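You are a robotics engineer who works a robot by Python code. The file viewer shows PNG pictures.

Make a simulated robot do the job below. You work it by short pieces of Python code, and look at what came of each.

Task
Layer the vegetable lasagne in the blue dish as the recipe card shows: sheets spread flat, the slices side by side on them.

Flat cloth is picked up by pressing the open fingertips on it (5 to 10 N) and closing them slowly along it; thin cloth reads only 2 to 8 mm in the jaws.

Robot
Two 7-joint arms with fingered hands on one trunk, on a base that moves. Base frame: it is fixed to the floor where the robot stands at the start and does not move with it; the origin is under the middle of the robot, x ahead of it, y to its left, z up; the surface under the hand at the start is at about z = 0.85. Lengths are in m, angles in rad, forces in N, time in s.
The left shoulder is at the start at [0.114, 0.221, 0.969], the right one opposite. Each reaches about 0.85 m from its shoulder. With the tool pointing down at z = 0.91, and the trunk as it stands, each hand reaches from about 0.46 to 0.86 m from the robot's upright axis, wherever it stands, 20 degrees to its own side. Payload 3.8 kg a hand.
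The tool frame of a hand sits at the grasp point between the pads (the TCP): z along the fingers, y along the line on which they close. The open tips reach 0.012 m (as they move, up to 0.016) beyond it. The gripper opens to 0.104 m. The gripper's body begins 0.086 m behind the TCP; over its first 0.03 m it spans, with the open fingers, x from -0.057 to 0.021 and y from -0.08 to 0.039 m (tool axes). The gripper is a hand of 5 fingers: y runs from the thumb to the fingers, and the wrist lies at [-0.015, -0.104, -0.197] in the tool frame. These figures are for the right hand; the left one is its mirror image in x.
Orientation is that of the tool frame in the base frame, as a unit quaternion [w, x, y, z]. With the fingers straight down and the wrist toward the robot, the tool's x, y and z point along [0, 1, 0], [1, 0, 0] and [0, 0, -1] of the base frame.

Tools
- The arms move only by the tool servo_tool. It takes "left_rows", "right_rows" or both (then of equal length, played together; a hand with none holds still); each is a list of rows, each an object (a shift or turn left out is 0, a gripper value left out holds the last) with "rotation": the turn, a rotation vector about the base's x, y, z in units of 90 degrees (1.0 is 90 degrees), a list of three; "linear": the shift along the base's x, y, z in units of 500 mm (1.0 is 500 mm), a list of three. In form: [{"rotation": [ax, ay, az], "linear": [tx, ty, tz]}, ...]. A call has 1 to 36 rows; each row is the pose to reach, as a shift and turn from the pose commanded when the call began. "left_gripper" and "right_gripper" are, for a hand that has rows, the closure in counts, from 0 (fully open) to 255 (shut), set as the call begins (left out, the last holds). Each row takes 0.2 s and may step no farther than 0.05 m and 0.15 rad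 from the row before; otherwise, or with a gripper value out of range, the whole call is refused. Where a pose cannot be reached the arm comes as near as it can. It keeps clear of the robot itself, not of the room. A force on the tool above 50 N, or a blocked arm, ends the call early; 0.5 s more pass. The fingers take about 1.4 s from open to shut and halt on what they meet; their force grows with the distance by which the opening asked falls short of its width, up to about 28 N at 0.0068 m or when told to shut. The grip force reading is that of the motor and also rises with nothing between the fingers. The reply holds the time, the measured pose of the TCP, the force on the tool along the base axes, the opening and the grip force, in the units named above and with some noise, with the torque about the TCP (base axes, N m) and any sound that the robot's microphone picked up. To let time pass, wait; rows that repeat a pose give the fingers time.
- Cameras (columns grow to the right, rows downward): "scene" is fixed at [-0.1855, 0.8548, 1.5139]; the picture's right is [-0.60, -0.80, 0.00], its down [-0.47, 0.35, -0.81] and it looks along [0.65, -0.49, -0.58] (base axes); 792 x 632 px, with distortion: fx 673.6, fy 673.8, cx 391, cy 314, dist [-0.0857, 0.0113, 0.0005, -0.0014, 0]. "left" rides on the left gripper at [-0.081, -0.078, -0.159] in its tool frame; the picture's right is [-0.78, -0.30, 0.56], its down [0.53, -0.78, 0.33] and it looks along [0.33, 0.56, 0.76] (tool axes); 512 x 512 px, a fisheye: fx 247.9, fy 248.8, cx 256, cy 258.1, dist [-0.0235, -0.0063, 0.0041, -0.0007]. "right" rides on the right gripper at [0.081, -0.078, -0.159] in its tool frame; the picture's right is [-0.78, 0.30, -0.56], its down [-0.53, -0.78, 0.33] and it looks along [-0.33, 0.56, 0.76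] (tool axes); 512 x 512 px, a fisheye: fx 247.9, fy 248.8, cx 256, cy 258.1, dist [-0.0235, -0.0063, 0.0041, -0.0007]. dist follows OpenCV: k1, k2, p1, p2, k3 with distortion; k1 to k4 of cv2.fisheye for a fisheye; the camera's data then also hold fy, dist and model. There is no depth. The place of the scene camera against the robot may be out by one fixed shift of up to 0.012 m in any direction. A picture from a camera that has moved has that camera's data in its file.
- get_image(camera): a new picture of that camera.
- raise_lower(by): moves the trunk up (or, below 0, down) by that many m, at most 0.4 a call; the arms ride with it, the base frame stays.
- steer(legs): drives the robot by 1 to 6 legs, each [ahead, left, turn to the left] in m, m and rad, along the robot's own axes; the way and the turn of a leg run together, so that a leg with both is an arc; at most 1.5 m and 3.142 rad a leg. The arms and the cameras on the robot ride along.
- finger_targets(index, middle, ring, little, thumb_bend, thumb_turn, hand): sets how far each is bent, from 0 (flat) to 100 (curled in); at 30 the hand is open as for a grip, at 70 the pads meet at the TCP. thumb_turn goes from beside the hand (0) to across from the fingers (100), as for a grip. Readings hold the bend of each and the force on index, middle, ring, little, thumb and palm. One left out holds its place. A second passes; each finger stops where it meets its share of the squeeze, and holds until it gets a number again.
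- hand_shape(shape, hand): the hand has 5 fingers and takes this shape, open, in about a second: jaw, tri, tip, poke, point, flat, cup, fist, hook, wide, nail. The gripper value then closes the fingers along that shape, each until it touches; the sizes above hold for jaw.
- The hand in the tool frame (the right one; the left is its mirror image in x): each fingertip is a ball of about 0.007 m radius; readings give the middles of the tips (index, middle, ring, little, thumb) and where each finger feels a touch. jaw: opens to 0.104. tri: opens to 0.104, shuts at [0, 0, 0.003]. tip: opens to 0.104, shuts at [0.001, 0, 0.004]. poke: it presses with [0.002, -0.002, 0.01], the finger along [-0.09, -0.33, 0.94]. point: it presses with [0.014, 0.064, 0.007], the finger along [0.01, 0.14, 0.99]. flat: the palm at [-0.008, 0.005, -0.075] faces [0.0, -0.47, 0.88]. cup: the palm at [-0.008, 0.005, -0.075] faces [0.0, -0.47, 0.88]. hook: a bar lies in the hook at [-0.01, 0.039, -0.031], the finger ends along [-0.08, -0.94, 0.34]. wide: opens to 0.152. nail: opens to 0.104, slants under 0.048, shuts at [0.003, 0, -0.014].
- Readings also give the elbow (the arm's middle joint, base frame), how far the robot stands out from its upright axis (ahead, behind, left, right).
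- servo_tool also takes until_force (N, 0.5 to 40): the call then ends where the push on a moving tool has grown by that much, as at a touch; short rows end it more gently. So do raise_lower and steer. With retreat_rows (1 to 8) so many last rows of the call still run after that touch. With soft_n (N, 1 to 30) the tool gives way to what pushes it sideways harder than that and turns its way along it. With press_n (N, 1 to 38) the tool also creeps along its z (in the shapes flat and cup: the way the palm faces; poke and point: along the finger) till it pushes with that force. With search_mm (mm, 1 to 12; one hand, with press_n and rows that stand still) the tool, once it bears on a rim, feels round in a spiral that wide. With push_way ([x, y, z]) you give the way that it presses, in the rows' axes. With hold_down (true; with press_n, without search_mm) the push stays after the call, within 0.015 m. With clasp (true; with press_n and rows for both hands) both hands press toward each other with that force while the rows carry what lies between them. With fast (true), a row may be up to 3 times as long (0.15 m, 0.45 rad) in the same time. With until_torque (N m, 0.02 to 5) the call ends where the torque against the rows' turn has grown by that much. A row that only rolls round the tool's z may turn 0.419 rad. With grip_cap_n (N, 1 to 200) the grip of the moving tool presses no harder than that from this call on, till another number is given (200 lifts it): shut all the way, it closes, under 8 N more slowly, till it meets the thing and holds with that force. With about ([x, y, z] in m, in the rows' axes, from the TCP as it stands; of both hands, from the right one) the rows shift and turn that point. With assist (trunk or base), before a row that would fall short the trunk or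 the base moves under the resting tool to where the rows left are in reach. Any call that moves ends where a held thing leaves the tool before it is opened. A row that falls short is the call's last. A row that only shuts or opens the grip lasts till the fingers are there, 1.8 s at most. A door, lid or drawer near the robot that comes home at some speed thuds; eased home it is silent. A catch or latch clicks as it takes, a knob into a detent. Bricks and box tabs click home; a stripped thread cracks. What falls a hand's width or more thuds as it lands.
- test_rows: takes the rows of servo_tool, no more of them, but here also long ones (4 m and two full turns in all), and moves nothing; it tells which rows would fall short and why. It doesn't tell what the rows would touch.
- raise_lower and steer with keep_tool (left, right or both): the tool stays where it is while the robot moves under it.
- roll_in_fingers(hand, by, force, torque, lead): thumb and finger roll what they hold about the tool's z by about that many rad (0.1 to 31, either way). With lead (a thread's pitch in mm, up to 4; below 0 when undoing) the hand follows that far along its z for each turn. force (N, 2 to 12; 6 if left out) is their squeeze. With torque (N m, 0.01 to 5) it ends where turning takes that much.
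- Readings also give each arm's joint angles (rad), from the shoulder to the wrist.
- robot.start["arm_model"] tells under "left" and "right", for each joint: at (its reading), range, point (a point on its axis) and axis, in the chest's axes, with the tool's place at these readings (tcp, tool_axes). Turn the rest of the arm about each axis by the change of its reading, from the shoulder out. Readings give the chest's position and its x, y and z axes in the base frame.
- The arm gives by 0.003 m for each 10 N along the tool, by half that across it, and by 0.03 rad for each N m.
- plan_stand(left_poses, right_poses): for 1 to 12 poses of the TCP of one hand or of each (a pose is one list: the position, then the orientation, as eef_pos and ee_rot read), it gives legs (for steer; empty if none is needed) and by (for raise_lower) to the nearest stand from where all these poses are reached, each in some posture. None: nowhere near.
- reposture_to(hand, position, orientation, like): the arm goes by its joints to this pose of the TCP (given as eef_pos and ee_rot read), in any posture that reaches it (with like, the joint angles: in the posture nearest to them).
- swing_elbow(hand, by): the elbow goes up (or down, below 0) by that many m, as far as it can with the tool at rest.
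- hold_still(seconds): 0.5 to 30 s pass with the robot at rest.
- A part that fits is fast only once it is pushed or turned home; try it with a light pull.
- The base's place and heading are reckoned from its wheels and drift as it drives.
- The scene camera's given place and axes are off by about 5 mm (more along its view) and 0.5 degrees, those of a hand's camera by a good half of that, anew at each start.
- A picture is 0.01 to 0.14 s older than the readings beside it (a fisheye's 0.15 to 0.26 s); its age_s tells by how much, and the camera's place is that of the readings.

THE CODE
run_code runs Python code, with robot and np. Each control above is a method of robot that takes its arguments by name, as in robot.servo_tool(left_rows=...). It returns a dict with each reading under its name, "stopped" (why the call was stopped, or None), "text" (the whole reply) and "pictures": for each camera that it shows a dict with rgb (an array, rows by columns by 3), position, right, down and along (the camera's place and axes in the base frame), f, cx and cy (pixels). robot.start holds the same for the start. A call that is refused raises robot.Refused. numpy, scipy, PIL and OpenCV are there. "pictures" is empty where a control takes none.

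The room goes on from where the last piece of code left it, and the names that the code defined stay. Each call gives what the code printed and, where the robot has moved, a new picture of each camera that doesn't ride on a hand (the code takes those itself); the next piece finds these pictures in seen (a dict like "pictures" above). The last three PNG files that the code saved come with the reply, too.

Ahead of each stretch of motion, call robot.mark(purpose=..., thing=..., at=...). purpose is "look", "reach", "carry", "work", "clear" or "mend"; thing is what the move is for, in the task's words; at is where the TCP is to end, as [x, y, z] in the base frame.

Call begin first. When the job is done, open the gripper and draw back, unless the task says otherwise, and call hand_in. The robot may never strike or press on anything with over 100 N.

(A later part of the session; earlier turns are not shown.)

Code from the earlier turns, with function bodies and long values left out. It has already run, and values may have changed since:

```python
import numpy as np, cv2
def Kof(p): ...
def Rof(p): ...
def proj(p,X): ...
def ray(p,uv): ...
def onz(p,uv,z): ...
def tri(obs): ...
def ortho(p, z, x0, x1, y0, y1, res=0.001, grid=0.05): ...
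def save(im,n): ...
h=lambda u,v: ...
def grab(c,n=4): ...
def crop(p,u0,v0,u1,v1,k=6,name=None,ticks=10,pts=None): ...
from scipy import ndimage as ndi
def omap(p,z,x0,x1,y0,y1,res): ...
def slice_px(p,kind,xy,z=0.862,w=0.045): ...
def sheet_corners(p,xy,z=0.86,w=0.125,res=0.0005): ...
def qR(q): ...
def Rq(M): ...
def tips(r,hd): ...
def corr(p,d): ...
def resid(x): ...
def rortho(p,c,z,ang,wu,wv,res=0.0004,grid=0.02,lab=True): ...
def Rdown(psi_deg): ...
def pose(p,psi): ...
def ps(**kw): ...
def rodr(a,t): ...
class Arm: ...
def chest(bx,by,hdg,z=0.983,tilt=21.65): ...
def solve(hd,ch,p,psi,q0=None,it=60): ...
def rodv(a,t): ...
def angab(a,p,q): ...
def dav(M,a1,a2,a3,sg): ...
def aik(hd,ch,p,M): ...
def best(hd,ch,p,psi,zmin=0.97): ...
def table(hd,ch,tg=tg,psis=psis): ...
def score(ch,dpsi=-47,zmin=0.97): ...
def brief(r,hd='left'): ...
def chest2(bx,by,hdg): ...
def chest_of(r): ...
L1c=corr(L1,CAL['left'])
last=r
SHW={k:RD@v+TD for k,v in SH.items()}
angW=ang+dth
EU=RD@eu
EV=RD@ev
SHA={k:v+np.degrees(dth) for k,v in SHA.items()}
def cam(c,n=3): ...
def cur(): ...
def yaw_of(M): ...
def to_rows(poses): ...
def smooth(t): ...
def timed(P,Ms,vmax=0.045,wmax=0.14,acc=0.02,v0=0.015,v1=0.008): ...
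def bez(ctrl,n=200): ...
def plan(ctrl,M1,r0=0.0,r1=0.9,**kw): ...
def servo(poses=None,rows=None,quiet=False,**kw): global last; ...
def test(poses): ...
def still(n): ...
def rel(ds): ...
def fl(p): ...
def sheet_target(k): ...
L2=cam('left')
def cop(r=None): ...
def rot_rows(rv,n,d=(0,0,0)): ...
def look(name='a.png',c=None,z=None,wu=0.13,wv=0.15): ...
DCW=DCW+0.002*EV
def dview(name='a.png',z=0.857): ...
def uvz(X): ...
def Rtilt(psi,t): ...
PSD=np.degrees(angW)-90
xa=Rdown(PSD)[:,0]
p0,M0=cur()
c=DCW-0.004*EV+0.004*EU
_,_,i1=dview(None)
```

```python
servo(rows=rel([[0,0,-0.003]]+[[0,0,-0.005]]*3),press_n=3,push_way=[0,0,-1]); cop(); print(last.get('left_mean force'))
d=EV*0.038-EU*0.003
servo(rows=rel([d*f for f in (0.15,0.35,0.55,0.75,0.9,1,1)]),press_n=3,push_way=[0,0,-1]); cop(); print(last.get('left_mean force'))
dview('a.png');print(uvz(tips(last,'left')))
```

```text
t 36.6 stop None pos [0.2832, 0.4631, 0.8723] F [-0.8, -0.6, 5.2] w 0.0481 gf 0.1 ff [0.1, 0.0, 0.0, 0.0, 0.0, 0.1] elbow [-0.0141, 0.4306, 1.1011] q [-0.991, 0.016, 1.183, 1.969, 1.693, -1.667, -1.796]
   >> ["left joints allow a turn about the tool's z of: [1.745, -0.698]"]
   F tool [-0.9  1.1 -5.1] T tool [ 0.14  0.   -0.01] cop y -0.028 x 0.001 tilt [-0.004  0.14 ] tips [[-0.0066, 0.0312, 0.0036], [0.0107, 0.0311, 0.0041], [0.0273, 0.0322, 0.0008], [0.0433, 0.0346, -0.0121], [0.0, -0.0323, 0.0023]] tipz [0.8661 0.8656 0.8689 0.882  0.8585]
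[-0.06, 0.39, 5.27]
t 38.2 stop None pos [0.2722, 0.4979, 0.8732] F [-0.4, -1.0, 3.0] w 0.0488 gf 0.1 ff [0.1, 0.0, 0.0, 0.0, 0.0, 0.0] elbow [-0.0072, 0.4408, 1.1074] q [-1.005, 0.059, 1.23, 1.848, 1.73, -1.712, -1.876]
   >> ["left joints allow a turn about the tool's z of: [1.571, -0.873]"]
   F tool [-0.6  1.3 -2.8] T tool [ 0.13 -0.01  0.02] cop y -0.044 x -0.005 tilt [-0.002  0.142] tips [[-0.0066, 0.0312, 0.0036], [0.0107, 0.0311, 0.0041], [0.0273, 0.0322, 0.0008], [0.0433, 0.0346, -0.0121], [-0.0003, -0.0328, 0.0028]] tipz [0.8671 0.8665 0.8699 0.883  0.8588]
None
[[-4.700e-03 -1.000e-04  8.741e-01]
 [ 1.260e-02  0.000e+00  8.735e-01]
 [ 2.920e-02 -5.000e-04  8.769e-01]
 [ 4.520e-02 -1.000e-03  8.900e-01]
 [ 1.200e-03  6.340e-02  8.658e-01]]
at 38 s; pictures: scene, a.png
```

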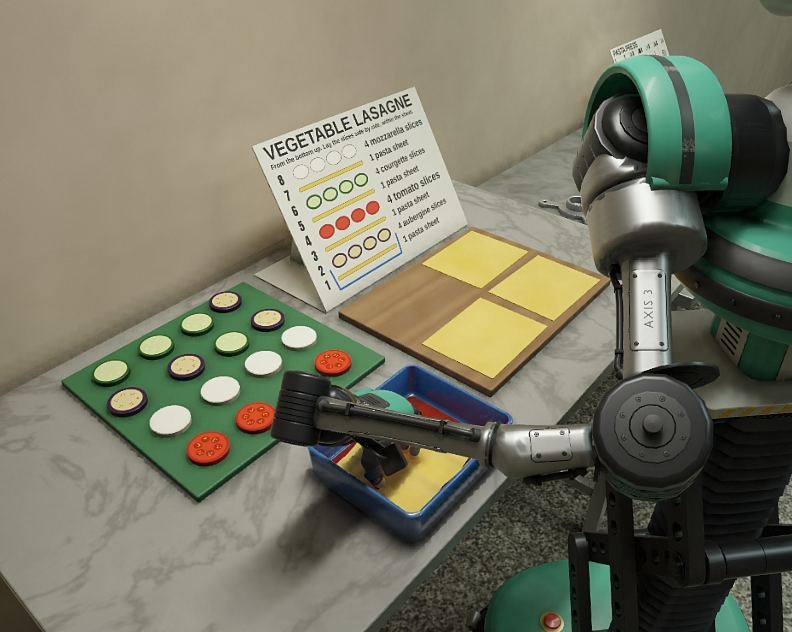

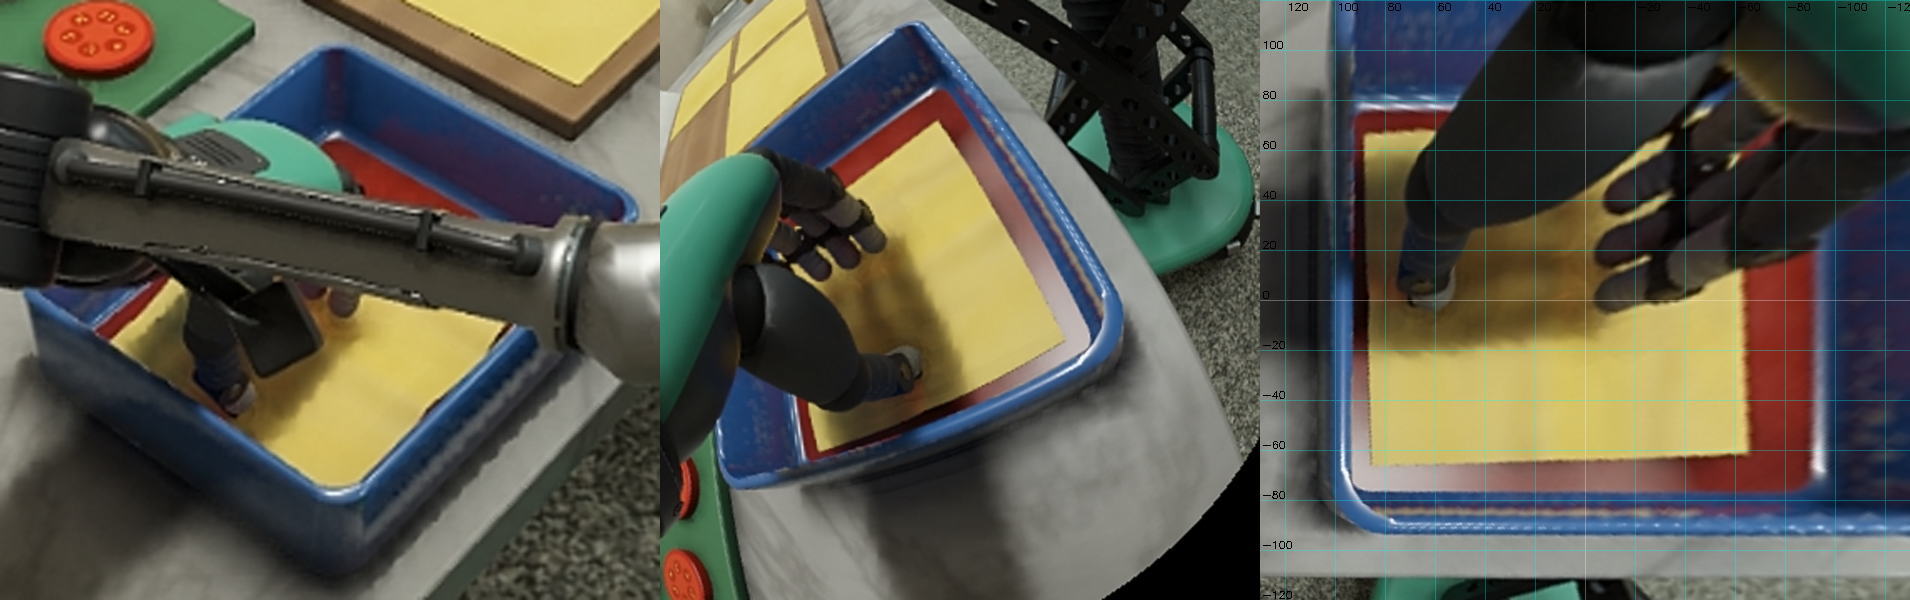

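```python
S5=cam('scene',8); L5=cam('left',8)
a=crop(S5,420,435,500,505,12); b=crop(L5,240,180,380,320,6); save(np.hstack([a,b]),'a.png')
o=rortho(L5,DCW,0.858,angW,0.09,0.11,res=0.0002,grid=0); 
g=o[...,1].astype(float); g=np.clip((g-150)*3,0,255).astype(np.uint8); save(g,'b.png')
```

```text
at 38 s; pictures: a.png, b.png
```

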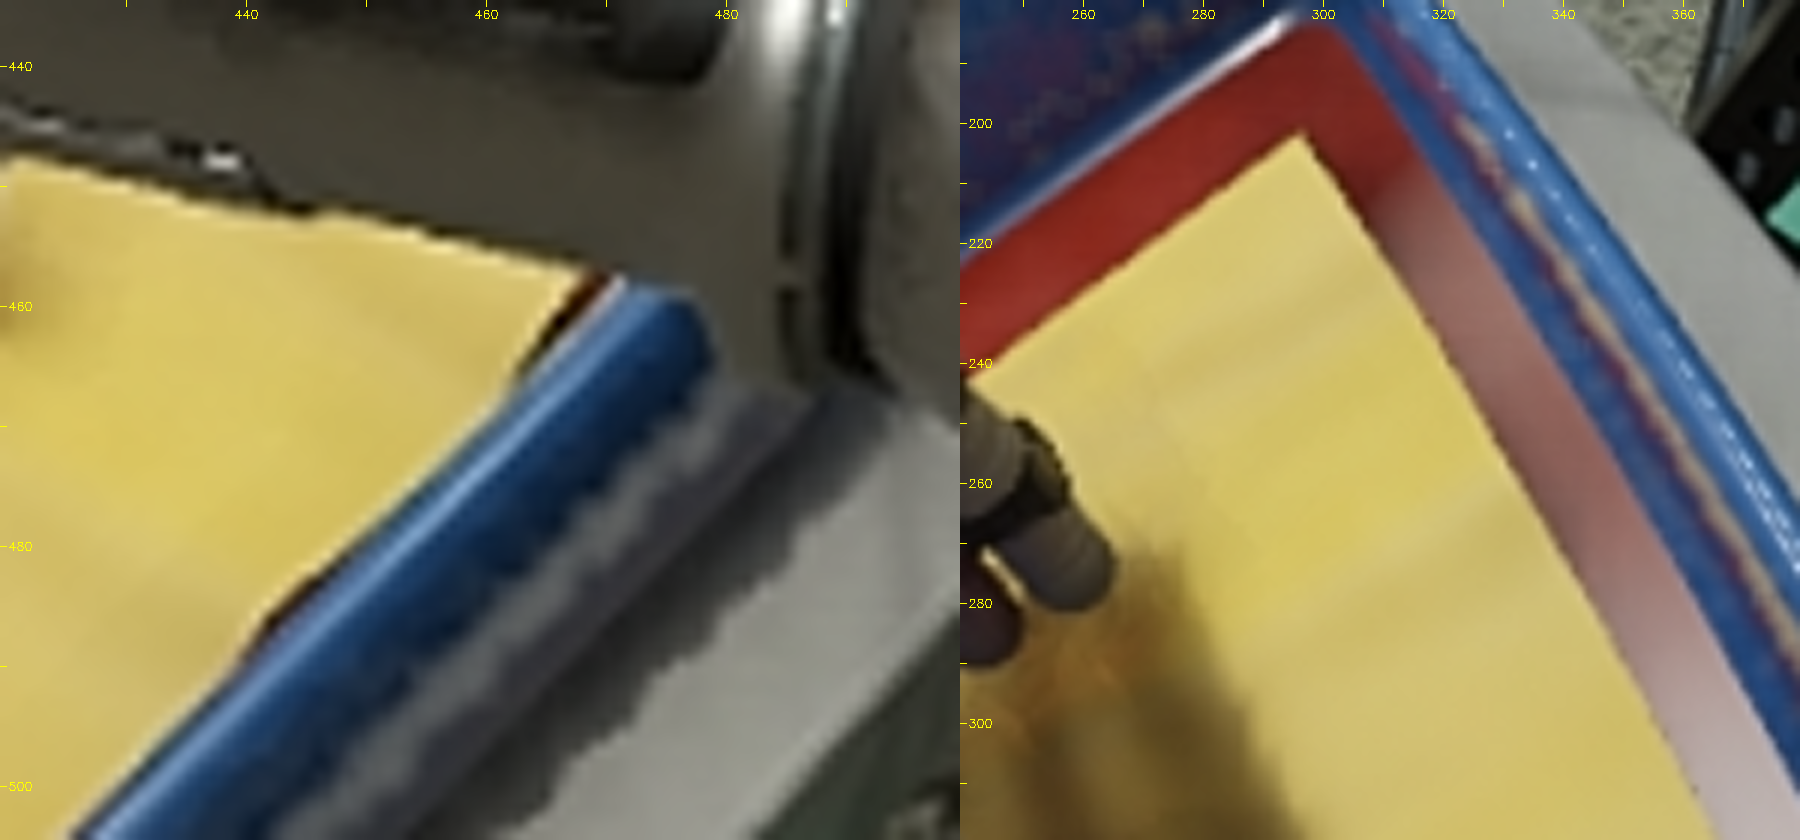

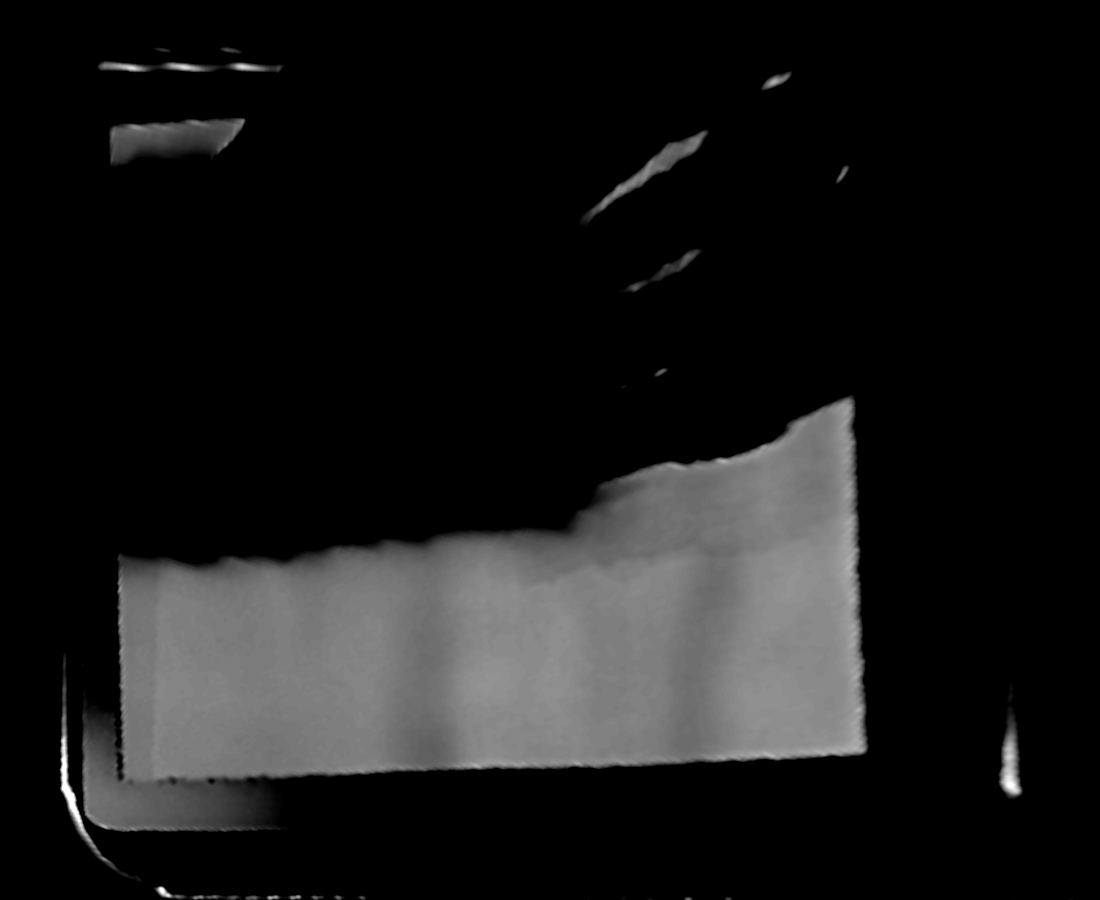

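```python
def enh(o):
    a=o.astype(float)+1; m=(a[...,0]>a[...,2]*1.4)&(a[...,1]>a[...,0]*0.7)&(a[...,1]>90)
    out=[]
    for v in (a[...,2]/a[...,1],a[...,1]/a[...,0],a[...,1]):
        mm=ndi.binary_erosion(m,iterations=4).astype(float)
        v1=ndi.gaussian_filter(v*mm,3)/(ndi.gaussian_filter(mm,3)+1e-6); v2=ndi.gaussian_filter(v*mm,50)/(ndi.gaussian_filter(mm,50)+1e-6)
        d=(v1-v2); d=d/(np.median(np.abs(d[mm>0]))*5+1e-9); out.append(np.where(mm>0,np.clip(128+127*d,0,255),np.where(m,60,0)).astype(np.uint8))
    return np.hstack(out)
a0=np.radians(SHA['FL'])
o1=rortho(L1c,SHW['FL'],0.867,a0,0.075,0.095,res=0.0004,grid=0); o2=rortho(L2,SHW['FL'],0.866,a0,0.075,0.095,res=0.0004,grid=0)
o3=rortho(L5,DCW+0.002*EV,0.858,angW,0.075,0.095,res=0.0004,grid=0); o4=rortho(S5,DCW+0.002*EV,0.858,angW,0.075,0.095,res=0.0004,grid=0)
save(np.vstack([enh(o) for o in (o1,o2,o3,o4)]),'a.png')
```

```text
at 38 s; pictures: a.png
```

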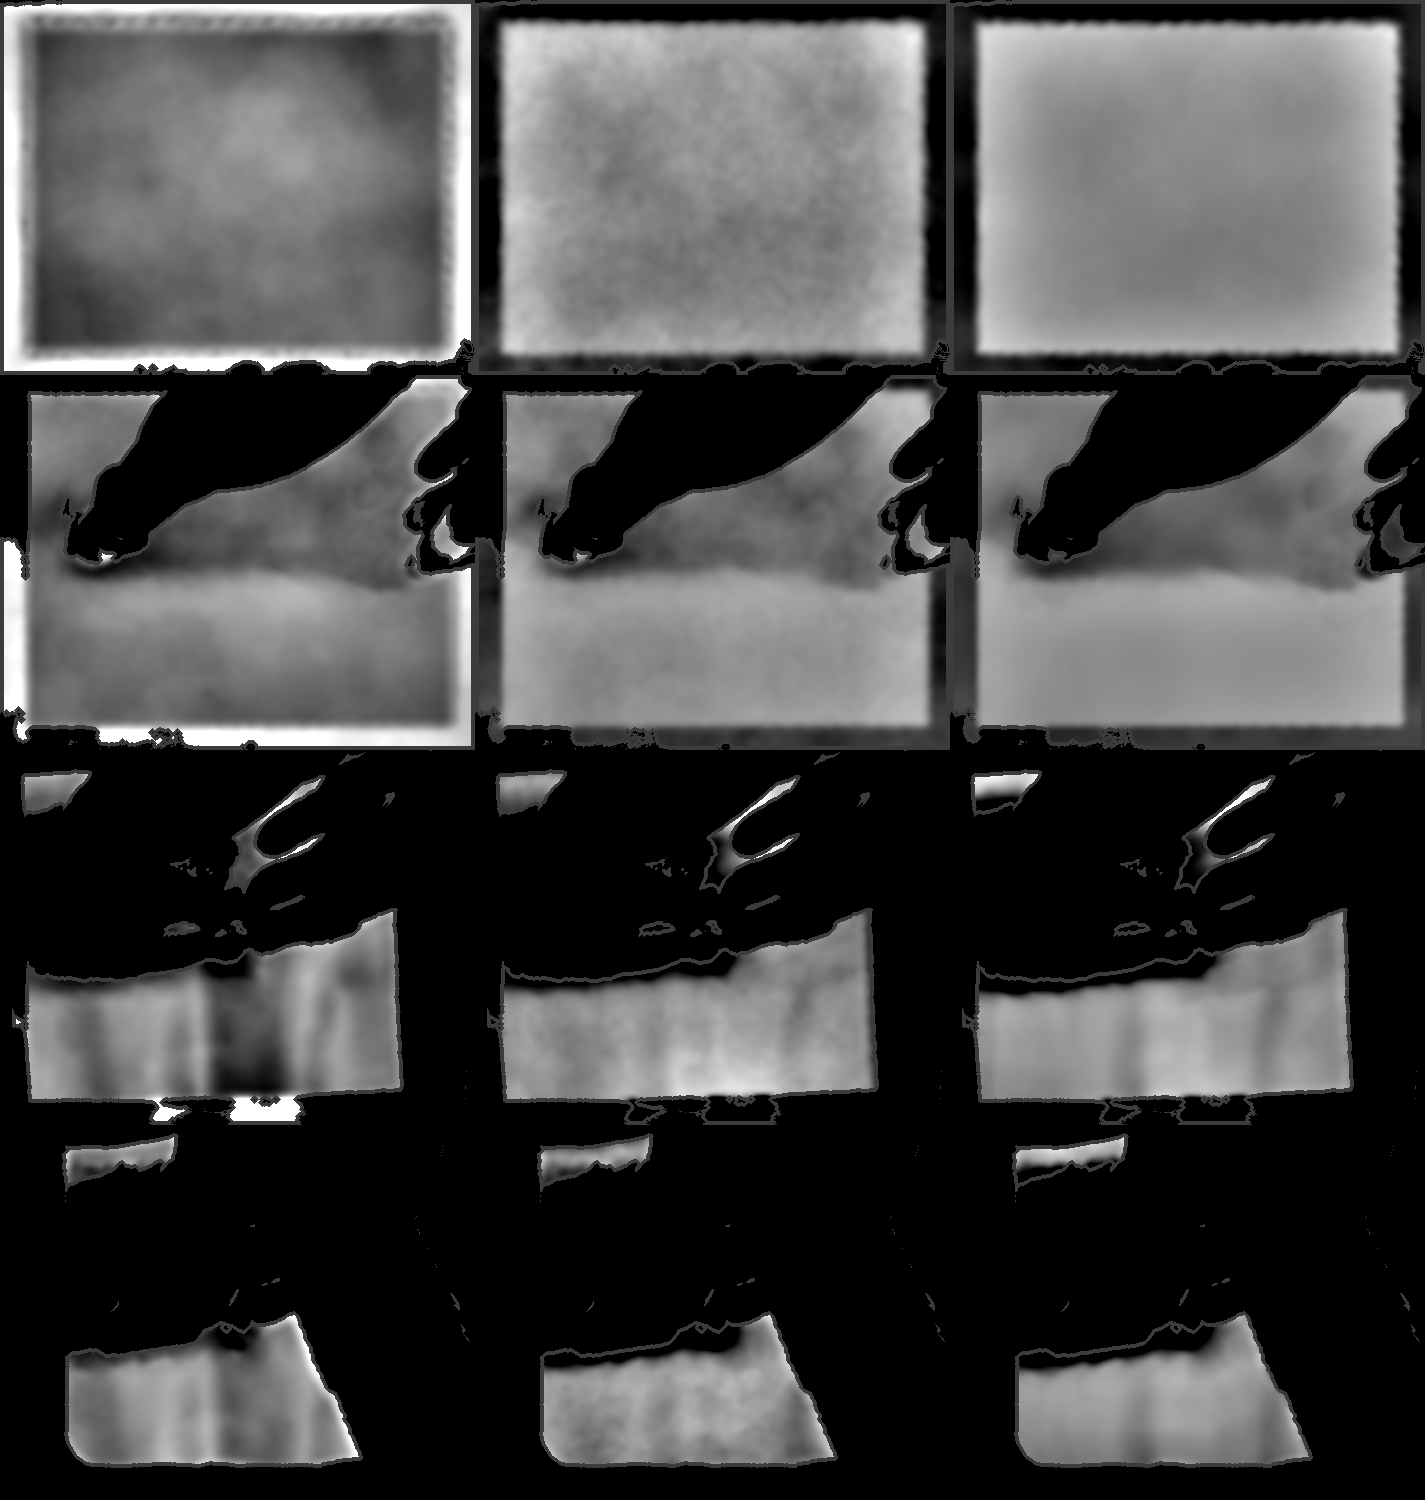

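```python
robot.mark(purpose='mend',thing='pasta sheet',at=fl(np.r_[DCW[:2],0.869]))
p0,M0=cur()
servo([(p0+[0,0,0.007]-0.002*EV,Rtilt(PSD,0.12))],quiet=True)
c=DCW+0.010*EV
servo([(np.r_[(DCW+0.02*EV)[:2],0.879],Rtilt(PSD,0.07)),(np.r_[c[:2],0.877],Rtilt(PSD,0.02)),(np.r_[c[:2],0.874],Rtilt(PSD,0.016))],left_gripper=45); cop()
servo(rows=rel([[0,0,-0.004]]+[[0,0,-0.006]]*4),press_n=6); cop(); print(last.get('left_mean force'))
dview('a.png');print(uvz(tips(last,'left')))
```

```text
>> ["left joints allow a turn about the tool's z of: [1.745, -0.873]"]
t 39.9 stop None pos [0.2772, 0.4768, 0.8732] F [0.0, 0.5, 0.0] w 0.0882 gf 0.2 ff [0.0, 0.1, 0.1, 0.0, 0.0, 0.0] elbow [-0.0162, 0.4268, 1.1154] q [-1.03, 0.002, 1.19, 2.033, 1.606, -1.634, -1.78]
   >> ["left joints allow a turn about the tool's z of: [1.92, -0.698]"]
   F tool [ 0.1 -0.5 -0. ] T tool [-0.02  0.01  0.01]  tilt [0.002 0.016] tips [[-0.0058, 0.0494, 0.0042], [0.0107, 0.0506, 0.0041], [0.0277, 0.0501, 0.0007], [0.0425, 0.0468, -0.0138], [-0.0005, -0.0507, 0.0031]] tipz [0.8628 0.863  0.8664 0.8809 0.8623]
t 41.5 stop None pos [0.2769, 0.4752, 0.8693] F [0.1, -0.9, 8.0] w 0.0834 gf 1.9 ff [0.0, 0.1, 0.0, 0.0, 0.0, 0.0] elbow [-0.0181, 0.427, 1.109] q [-1.025, 0.002, 1.182, 2.026, 1.597, -1.625, -1.789]
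   >> ["left joints allow a turn about the tool's z of: [1.92, -0.698]"]
   F tool [-0.  1. -8.] T tool [0.07 0.01 0.  ] cop y -0.009 x 0.001 tilt [0.006 0.015] tips [[-0.0054, 0.0461, 0.0048], [0.011, 0.0475, 0.0035], [0.027, 0.0434, 0.0013], [0.0415, 0.044, -0.0128], [0.0016, -0.044, 0.0041]] tipz [0.8581 0.8596 0.8618 0.876  0.8576]
[0.15, 0.52, 9.22]
[[-0.0044 -0.038   0.8651]
 [ 0.012  -0.0395  0.8666]
 [ 0.028  -0.0355  0.8688]
 [ 0.0424 -0.0359  0.883 ]
 [ 0.0032  0.0521  0.8646]]
at 42 s; pictures: scene, a.png
```

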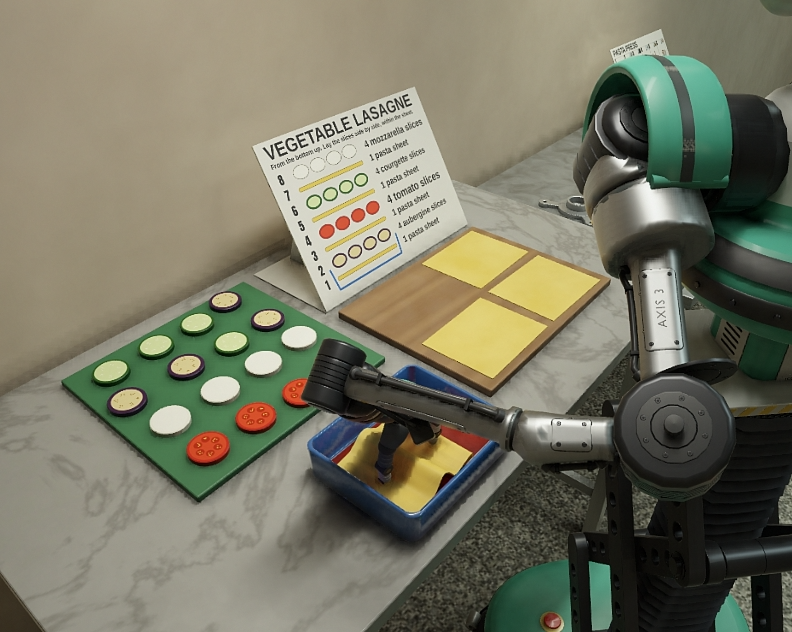

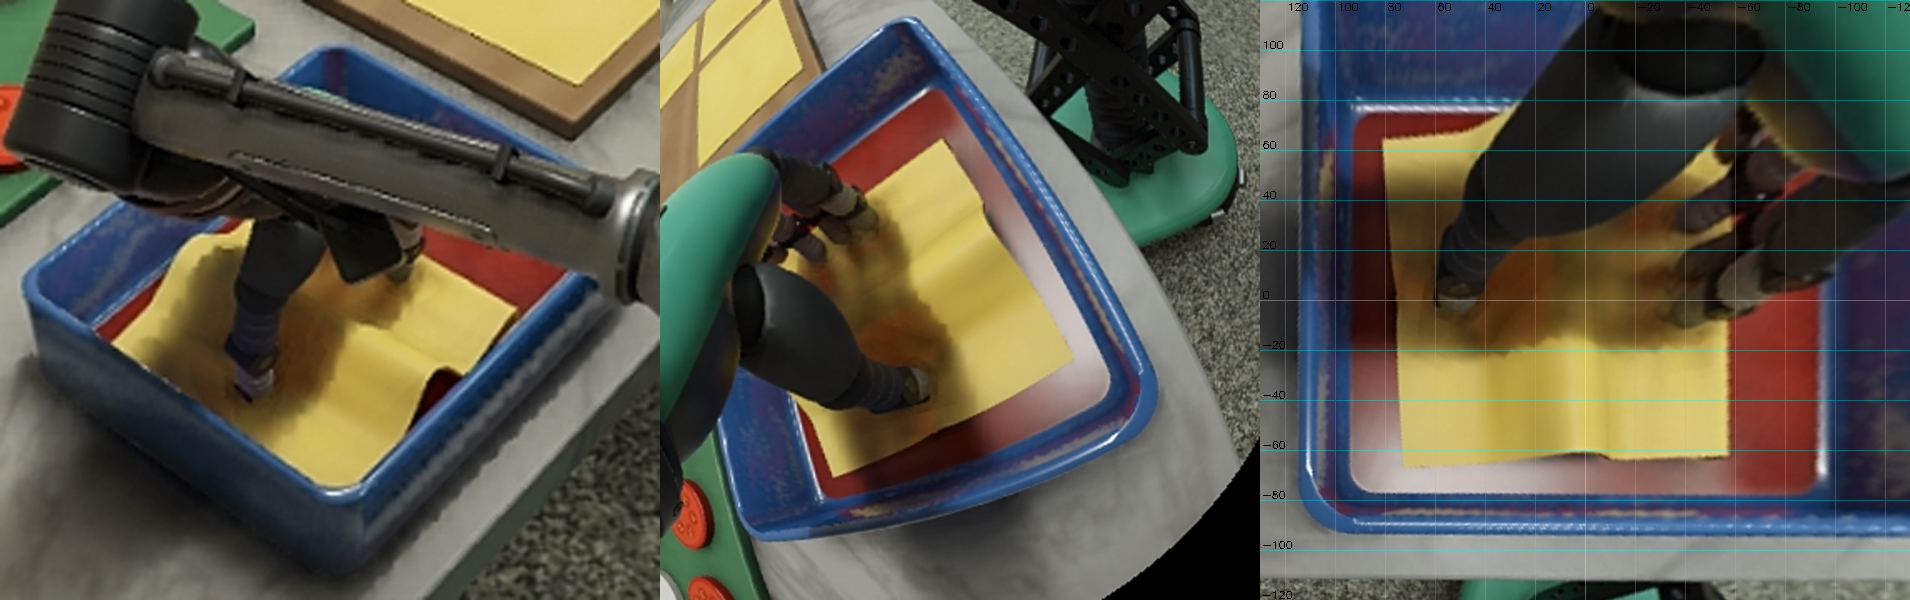

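```python
S6=cam('scene',10); L6=cam('left',6)
a=crop(S6,435,435,485,490,16); b=crop(L6,270,195,350,283,10); save(np.hstack([a,b]),'a.png')
print(uvz(onz(S6,[(472,453)],0.858)), tri([(S6,(472,453)),(L6,(300.5,212.5))]))
```

```text
[[-0.0582 -0.0569  0.858 ]] (array([0.22400431, 0.4089941 , 0.87163947]), array([0.0009, 0.0009]))
at 42 s; pictures: a.png
```

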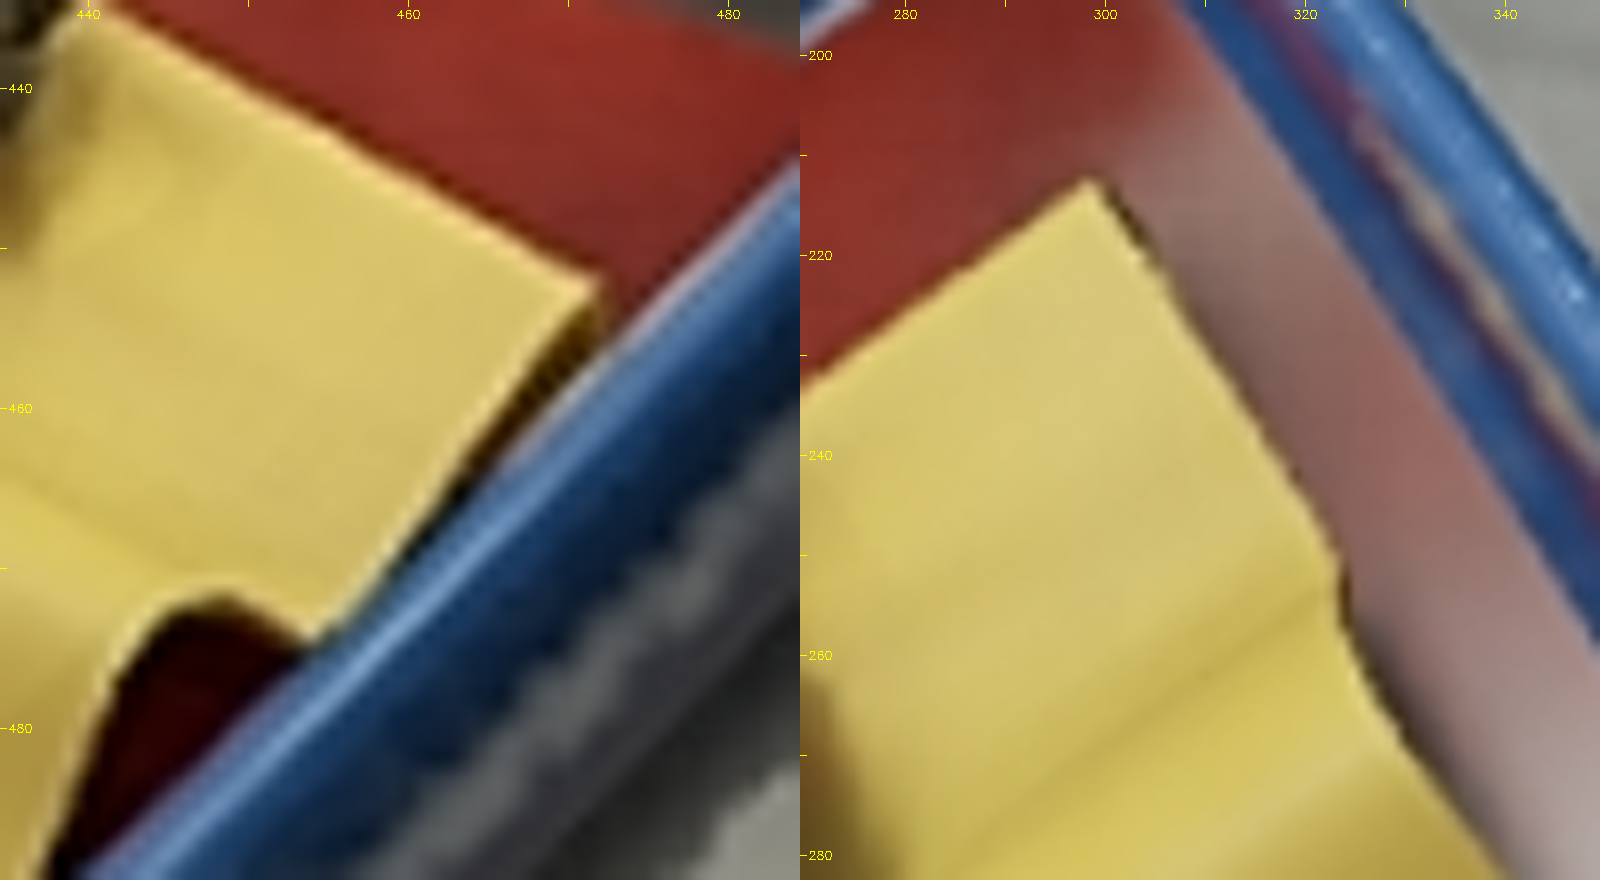

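```python
robot.mark(purpose='mend',thing='pasta sheet',at=fl(np.r_[(DCW-0.012*EV)[:2],0.869]))
p0,M0=cur()
servo([(p0+[0,0,0.012],Rtilt(PSD,0.016)),(np.r_[(DCW-0.008*EV)[:2],0.892],Rtilt(PSD,0.016))],quiet=True)
last=robot.hand_shape(shape='tri',hand='left'); brief(last); cop()
p,q,_=dview('a.png'); print(uvz(tips(last,'left')))
save(crop(q,430,420,500,495,12),'b.png')
```

```text
>> ["left joints allow a turn about the tool's z of: [1.745, -0.524]"]
t 43.5 stop None pos [0.2798, 0.4604, 0.8899] F [0.5, 1.0, 0.1] w 0.0996 gf 0.1 ff [0.1, 0.1, 0.0, 0.0, 0.0, 0.0] elbow [-0.022, 0.4295, 1.1138] q [-1.042, -0.017, 1.197, 2.115, 1.618, -1.639, -1.709]
   F tool [ 0.7 -0.9 -0.1] T tool [ 0.01 -0.03 -0.01]  tilt [-0.008  0.019] tips [[-0.0092, 0.0575, 0.0032], [0.0086, 0.0595, 0.0039], [0.0254, -0.0081, -0.0508], [0.0354, -0.0097, -0.0561], [-0.0007, -0.0603, 0.0012]] tipz [0.8809 0.8801 0.9333 0.9385 0.8805]
[[-8.200e-03 -6.450e-02  8.879e-01]
 [ 9.600e-03 -6.650e-02  8.871e-01]
 [ 2.660e-02  2.200e-03  9.403e-01]
 [ 3.660e-02  4.000e-03  9.455e-01]
 [-1.000e-04  5.330e-02  8.875e-01]]
at 44 s; pictures: scene, a.png, b.png
```

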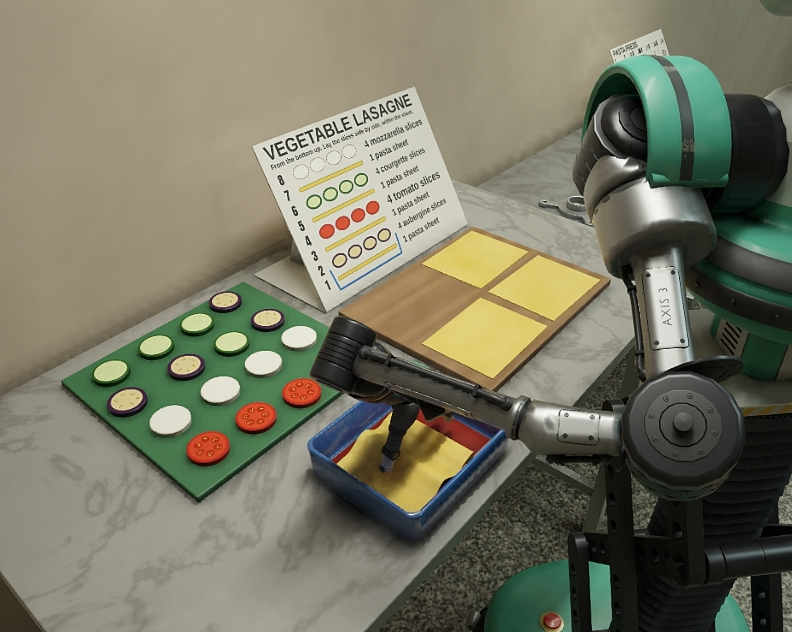

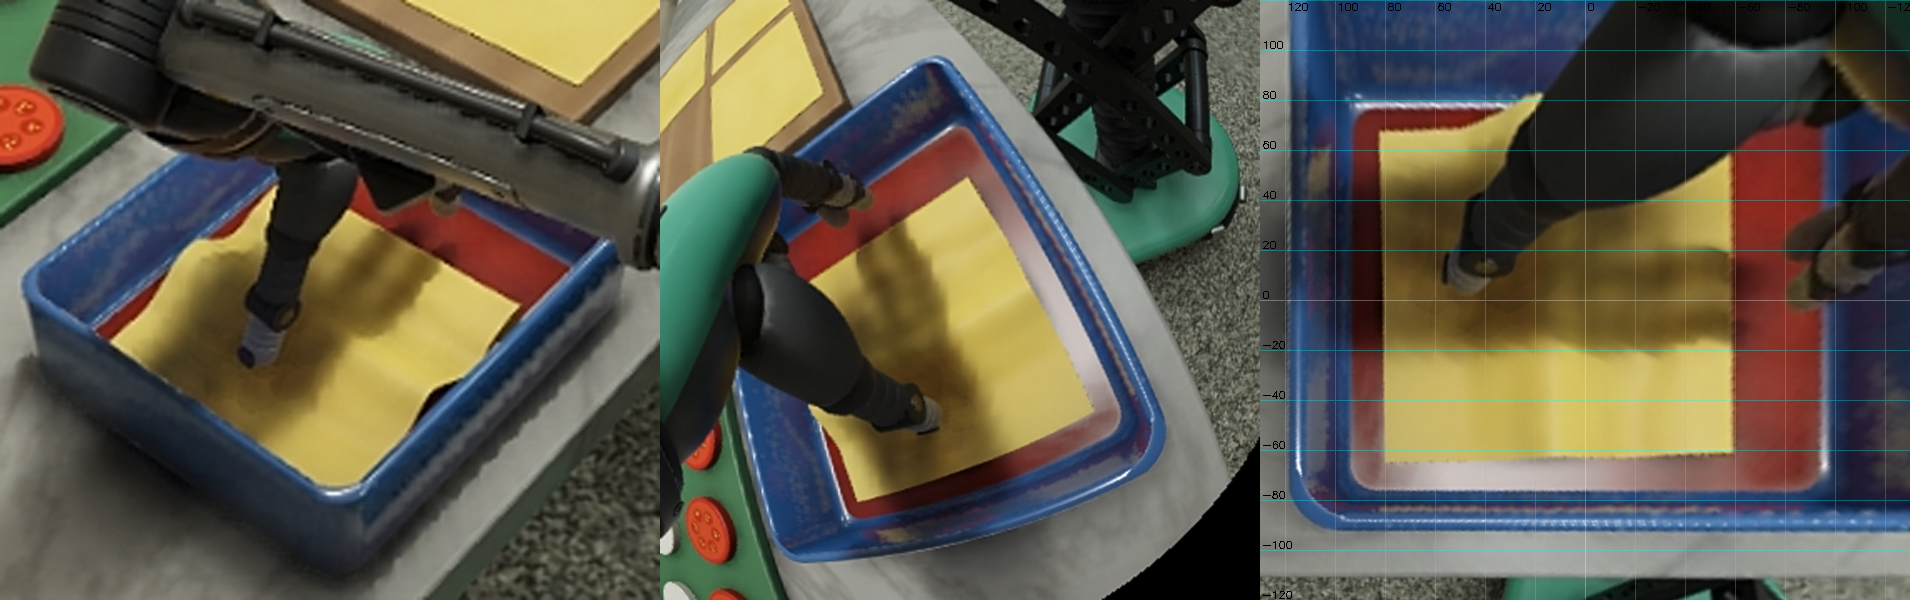

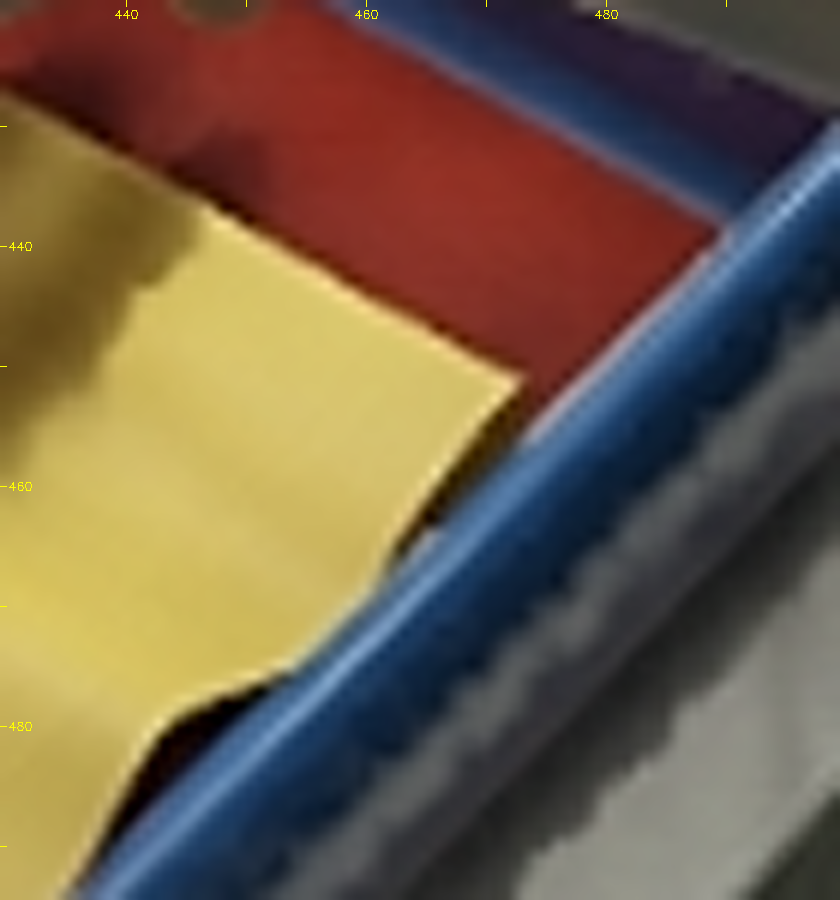

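```python
c=DCW-0.009*EV+0.001*EU
servo([(np.r_[c[:2],z],Rtilt(PSD,0.025)) for z in (0.889,0.887,0.882,0.877)],left_gripper=150); cop()
servo(rows=rel([[0,0,-0.005]]+[[0,0,-0.007]]*3),press_n=5); cop(); print(last.get('left_mean force'))
_,_,i1=dview(None)
servo(rows=still(4),press_n=5,left_gripper=255,grip_cap_n=12); cop()
_,_,i2=dview(None); save(np.vstack([i1,i2]),'a.png')
```

```text
t 44.9 stop None pos [0.2792, 0.4582, 0.8766] F [-0.4, -0.4, 0.1] w 0.0431 gf 0.1 ff [0.0, 0.1, 0.0, 0.0, 0.0, 0.0] elbow [-0.0238, 0.4247, 1.1109] q [-1.028, -0.026, 1.173, 2.098, 1.593, -1.616, -1.738]
   >> ["left joints allow a turn about the tool's z of: [1.92, -0.524]"]
   F tool [-0.5  0.3 -0.1] T tool [-0.01 -0.02 -0.03]  tilt [0.006 0.019] tips [[-0.0083, 0.0247, 0.0034], [0.0094, 0.0271, 0.0039], [0.0252, -0.0075, -0.0559], [0.0374, -0.0077, -0.0618], [0.001, -0.0312, 0.0031]] tipz [0.8666 0.8663 0.9255 0.9315 0.8659]
t 46.2 stop None pos [0.279, 0.4583, 0.8683] F [-0.3, -0.7, 6.7] w 0.0423 gf 0.0 ff [0.1, 0.0, 0.0, 0.1, 0.0, 0.0] elbow [-0.0237, 0.4248, 1.1077] q [-1.021, -0.026, 1.157, 2.082, 1.573, -1.606, -1.751]
   >> ["left joints allow a turn about the tool's z of: [2.094, -0.524]"]
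   F tool [-0.4  0.7 -6.7] T tool [ 0.14 -0.01 -0.05] cop y -0.020 x -0.001 tilt [0.003 0.012] tips [[-0.0092, 0.0273, 0.0039], [0.009, 0.0272, 0.0034], [0.0255, -0.0076, -0.0545], [0.0374, -0.0077, -0.0618], [0.0004, -0.0299, 0.0032]] tipz [0.8577 0.8583 0.9158 0.9231 0.8577]
[-0.55, 0.21, 6.66]
t 47.6 stop None pos [0.2791, 0.4584, 0.8686] F [0.4, 0.3, 4.8] w 0.0082 gf 0.0 ff [0.1, 0.1, 0.1, 0.0, 0.0, 0.0] elbow [-0.0222, 0.4247, 1.1067] q [-1.021, -0.026, 1.157, 2.084, 1.573, -1.606, -1.749]
   >> ["left joints allow a turn about the tool's z of: [2.094, -0.524]"]
   F tool [ 0.5 -0.1 -4.8] T tool [ 0.07 -0.    0.  ] cop y -0.015 x -0.001 tilt [0.003 0.012] tips [[-0.0087, 0.0077, 0.005], [0.0092, 0.0101, 0.0046], [0.0255, -0.0076, -0.0545], [0.0374, -0.0077, -0.0618], [0.0009, -0.0174, 0.0032]] tipz [0.8567 0.8571 0.9161 0.9234 0.8582]
at 48 s; pictures: scene, a.png
```

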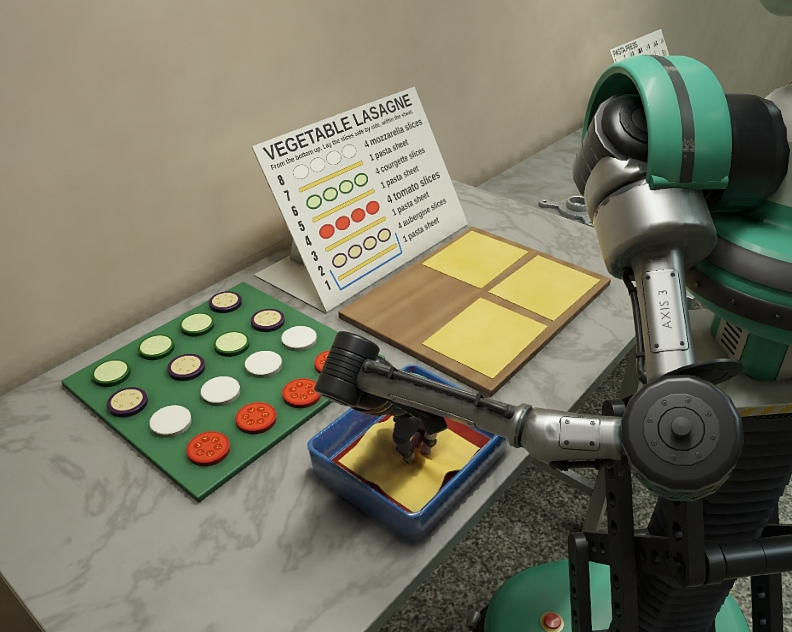

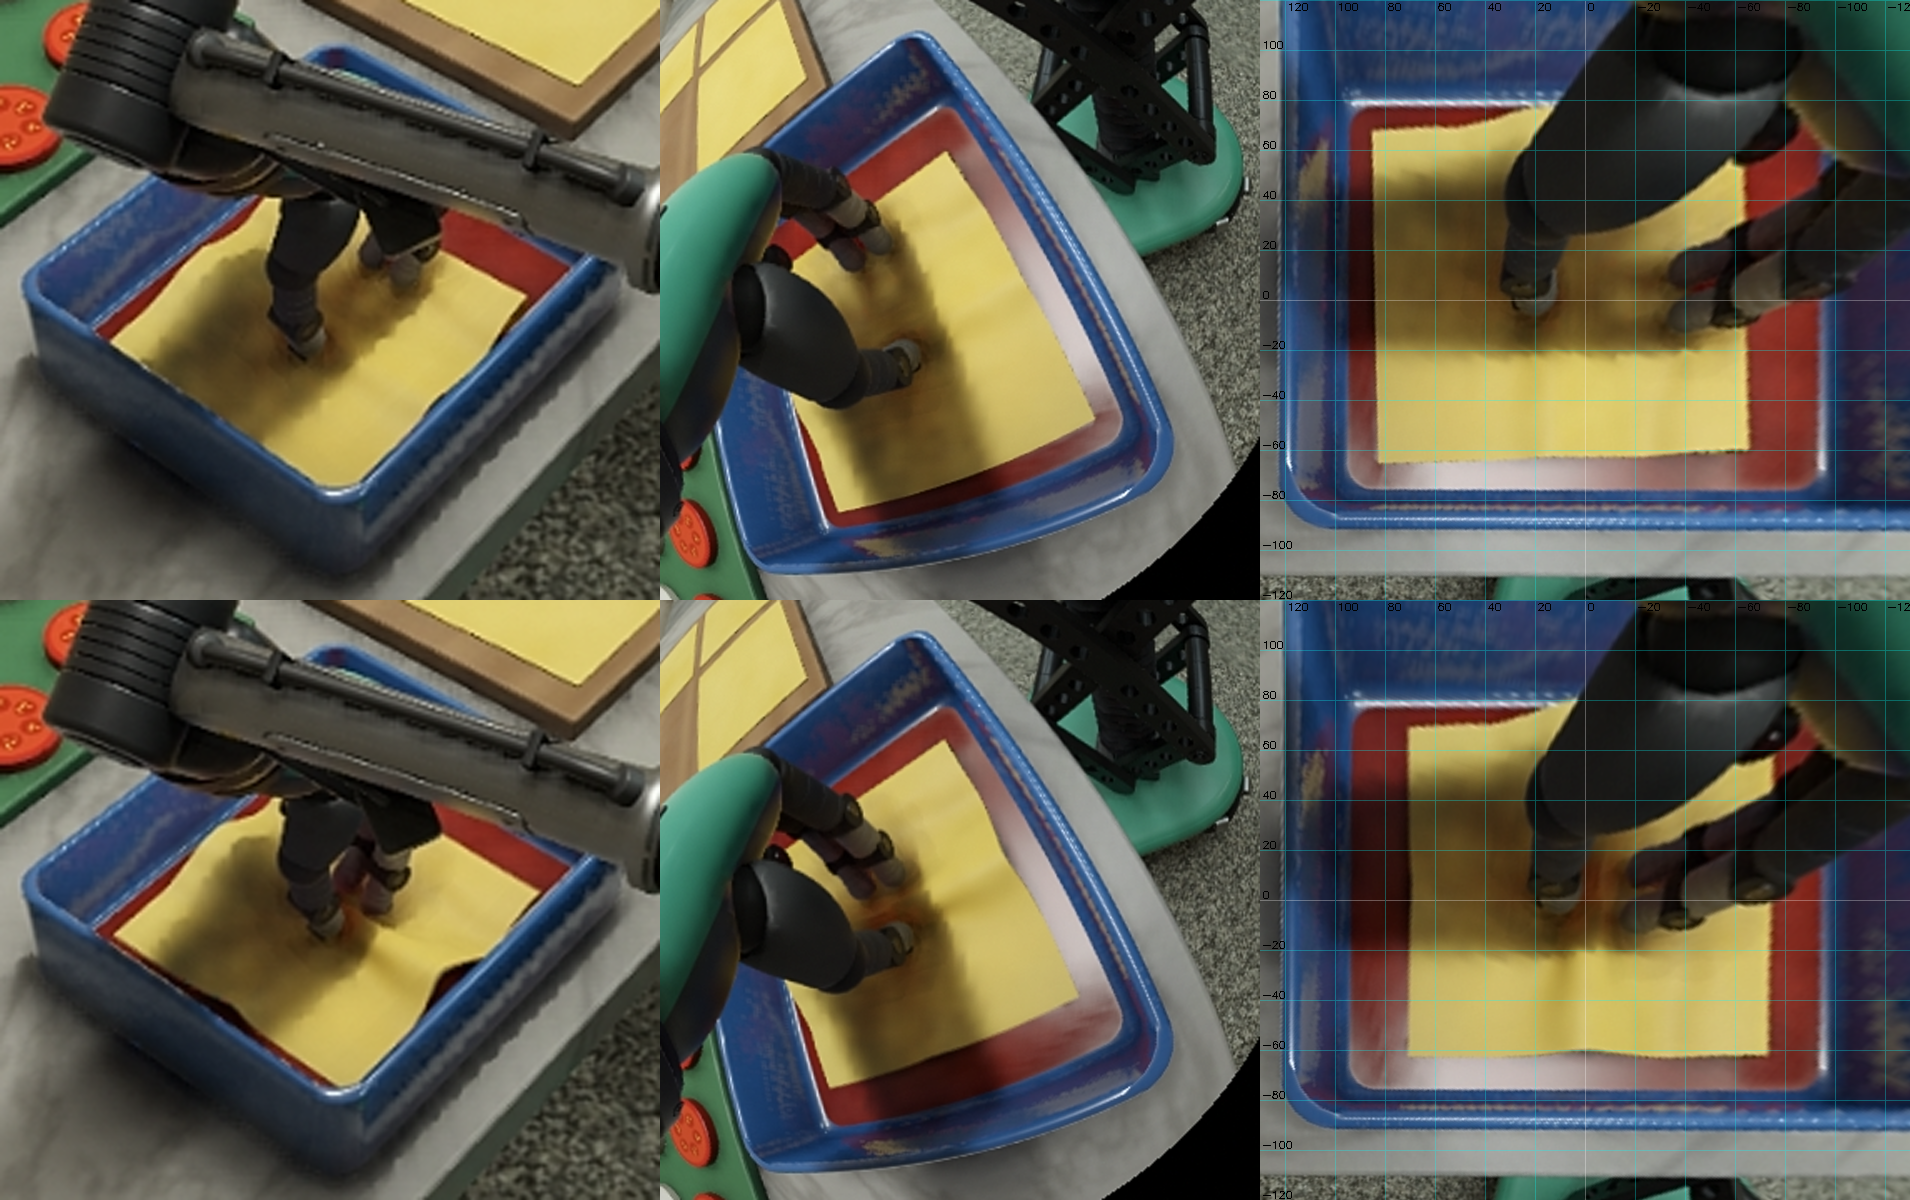

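```python
p0,M0=cur()
servo([(p0+[0,0,0.014],Rtilt(PSD,0.012))],quiet=True)
c=DCW-0.019*EV+0.001*EU
servo([(np.r_[c[:2],z],Rtilt(PSD,0.006)) for z in (0.884,0.884,0.883,0.878)],left_gripper=95); cop()
servo(rows=rel([[0,0,-0.005]]+[[0,0,-0.008]]*3),press_n=8); cop(); print(last.get('left_mean force'))
dview('a.png'); print(uvz(tips(last,'left')))
```

```text
>> ["left joints allow a turn about the tool's z of: [1.92, -0.524]"]
t 50.2 stop None pos [0.2839, 0.4486, 0.8787] F [-0.6, -0.6, -0.9] w 0.0644 gf 0.1 ff [0.1, 0.0, 0.0, 0.0, 0.0, 0.0] elbow [-0.0238, 0.4237, 1.1093] q [-1.026, -0.026, 1.155, 2.129, 1.576, -1.611, -1.707]
   >> ["left joints allow a turn about the tool's z of: [1.92, -0.524]"]
   F tool [-0.7  0.4  0.9] T tool [ 0.   -0.01 -0.03] cop y 0.002 x 0.010 tilt [-0.001  0.012] tips [[-0.009, 0.0408, 0.0036], [0.0091, 0.0399, 0.003], [0.0251, -0.0067, -0.0564], [0.0353, -0.0081, -0.0626], [0.0001, -0.0417, 0.0037]] tipz [0.8686 0.8692 0.928  0.9342 0.8675]
t 51.5 stop None pos [0.2833, 0.4481, 0.8693] F [-1.1, 0.0, 10.2] w 0.0672 gf 0.0 ff [0.0, 0.0, 0.1, 0.0, 0.1, 0.0] elbow [-0.0197, 0.4218, 1.1058] q [-1.014, -0.023, 1.138, 2.105, 1.564, -1.6, -1.728]
   >> ["left joints allow a turn about the tool's z of: [2.094, -0.524]"]
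   F tool [ -1.1  -0.  -10.2] T tool [-0.11  0.04  0.06] cop y 0.011 x 0.004 tilt [0.    0.018] tips [[-0.009, 0.0408, 0.0036], [0.0091, 0.0399, 0.003], [0.0251, -0.0067, -0.0564], [0.0353, -0.0081, -0.0626], [0.0001, -0.0417, 0.0037]] tipz [0.8594 0.86   0.9186 0.9247 0.8578]
[-0.56, 0.74, 10.3]
[[-0.0078 -0.0605  0.8664]
 [ 0.0103 -0.0597  0.867 ]
 [ 0.0267 -0.0122  0.9256]
 [ 0.0369 -0.0108  0.9317]
 [ 0.002   0.0219  0.8648]]
at 52 s; pictures: scene, a.png
```

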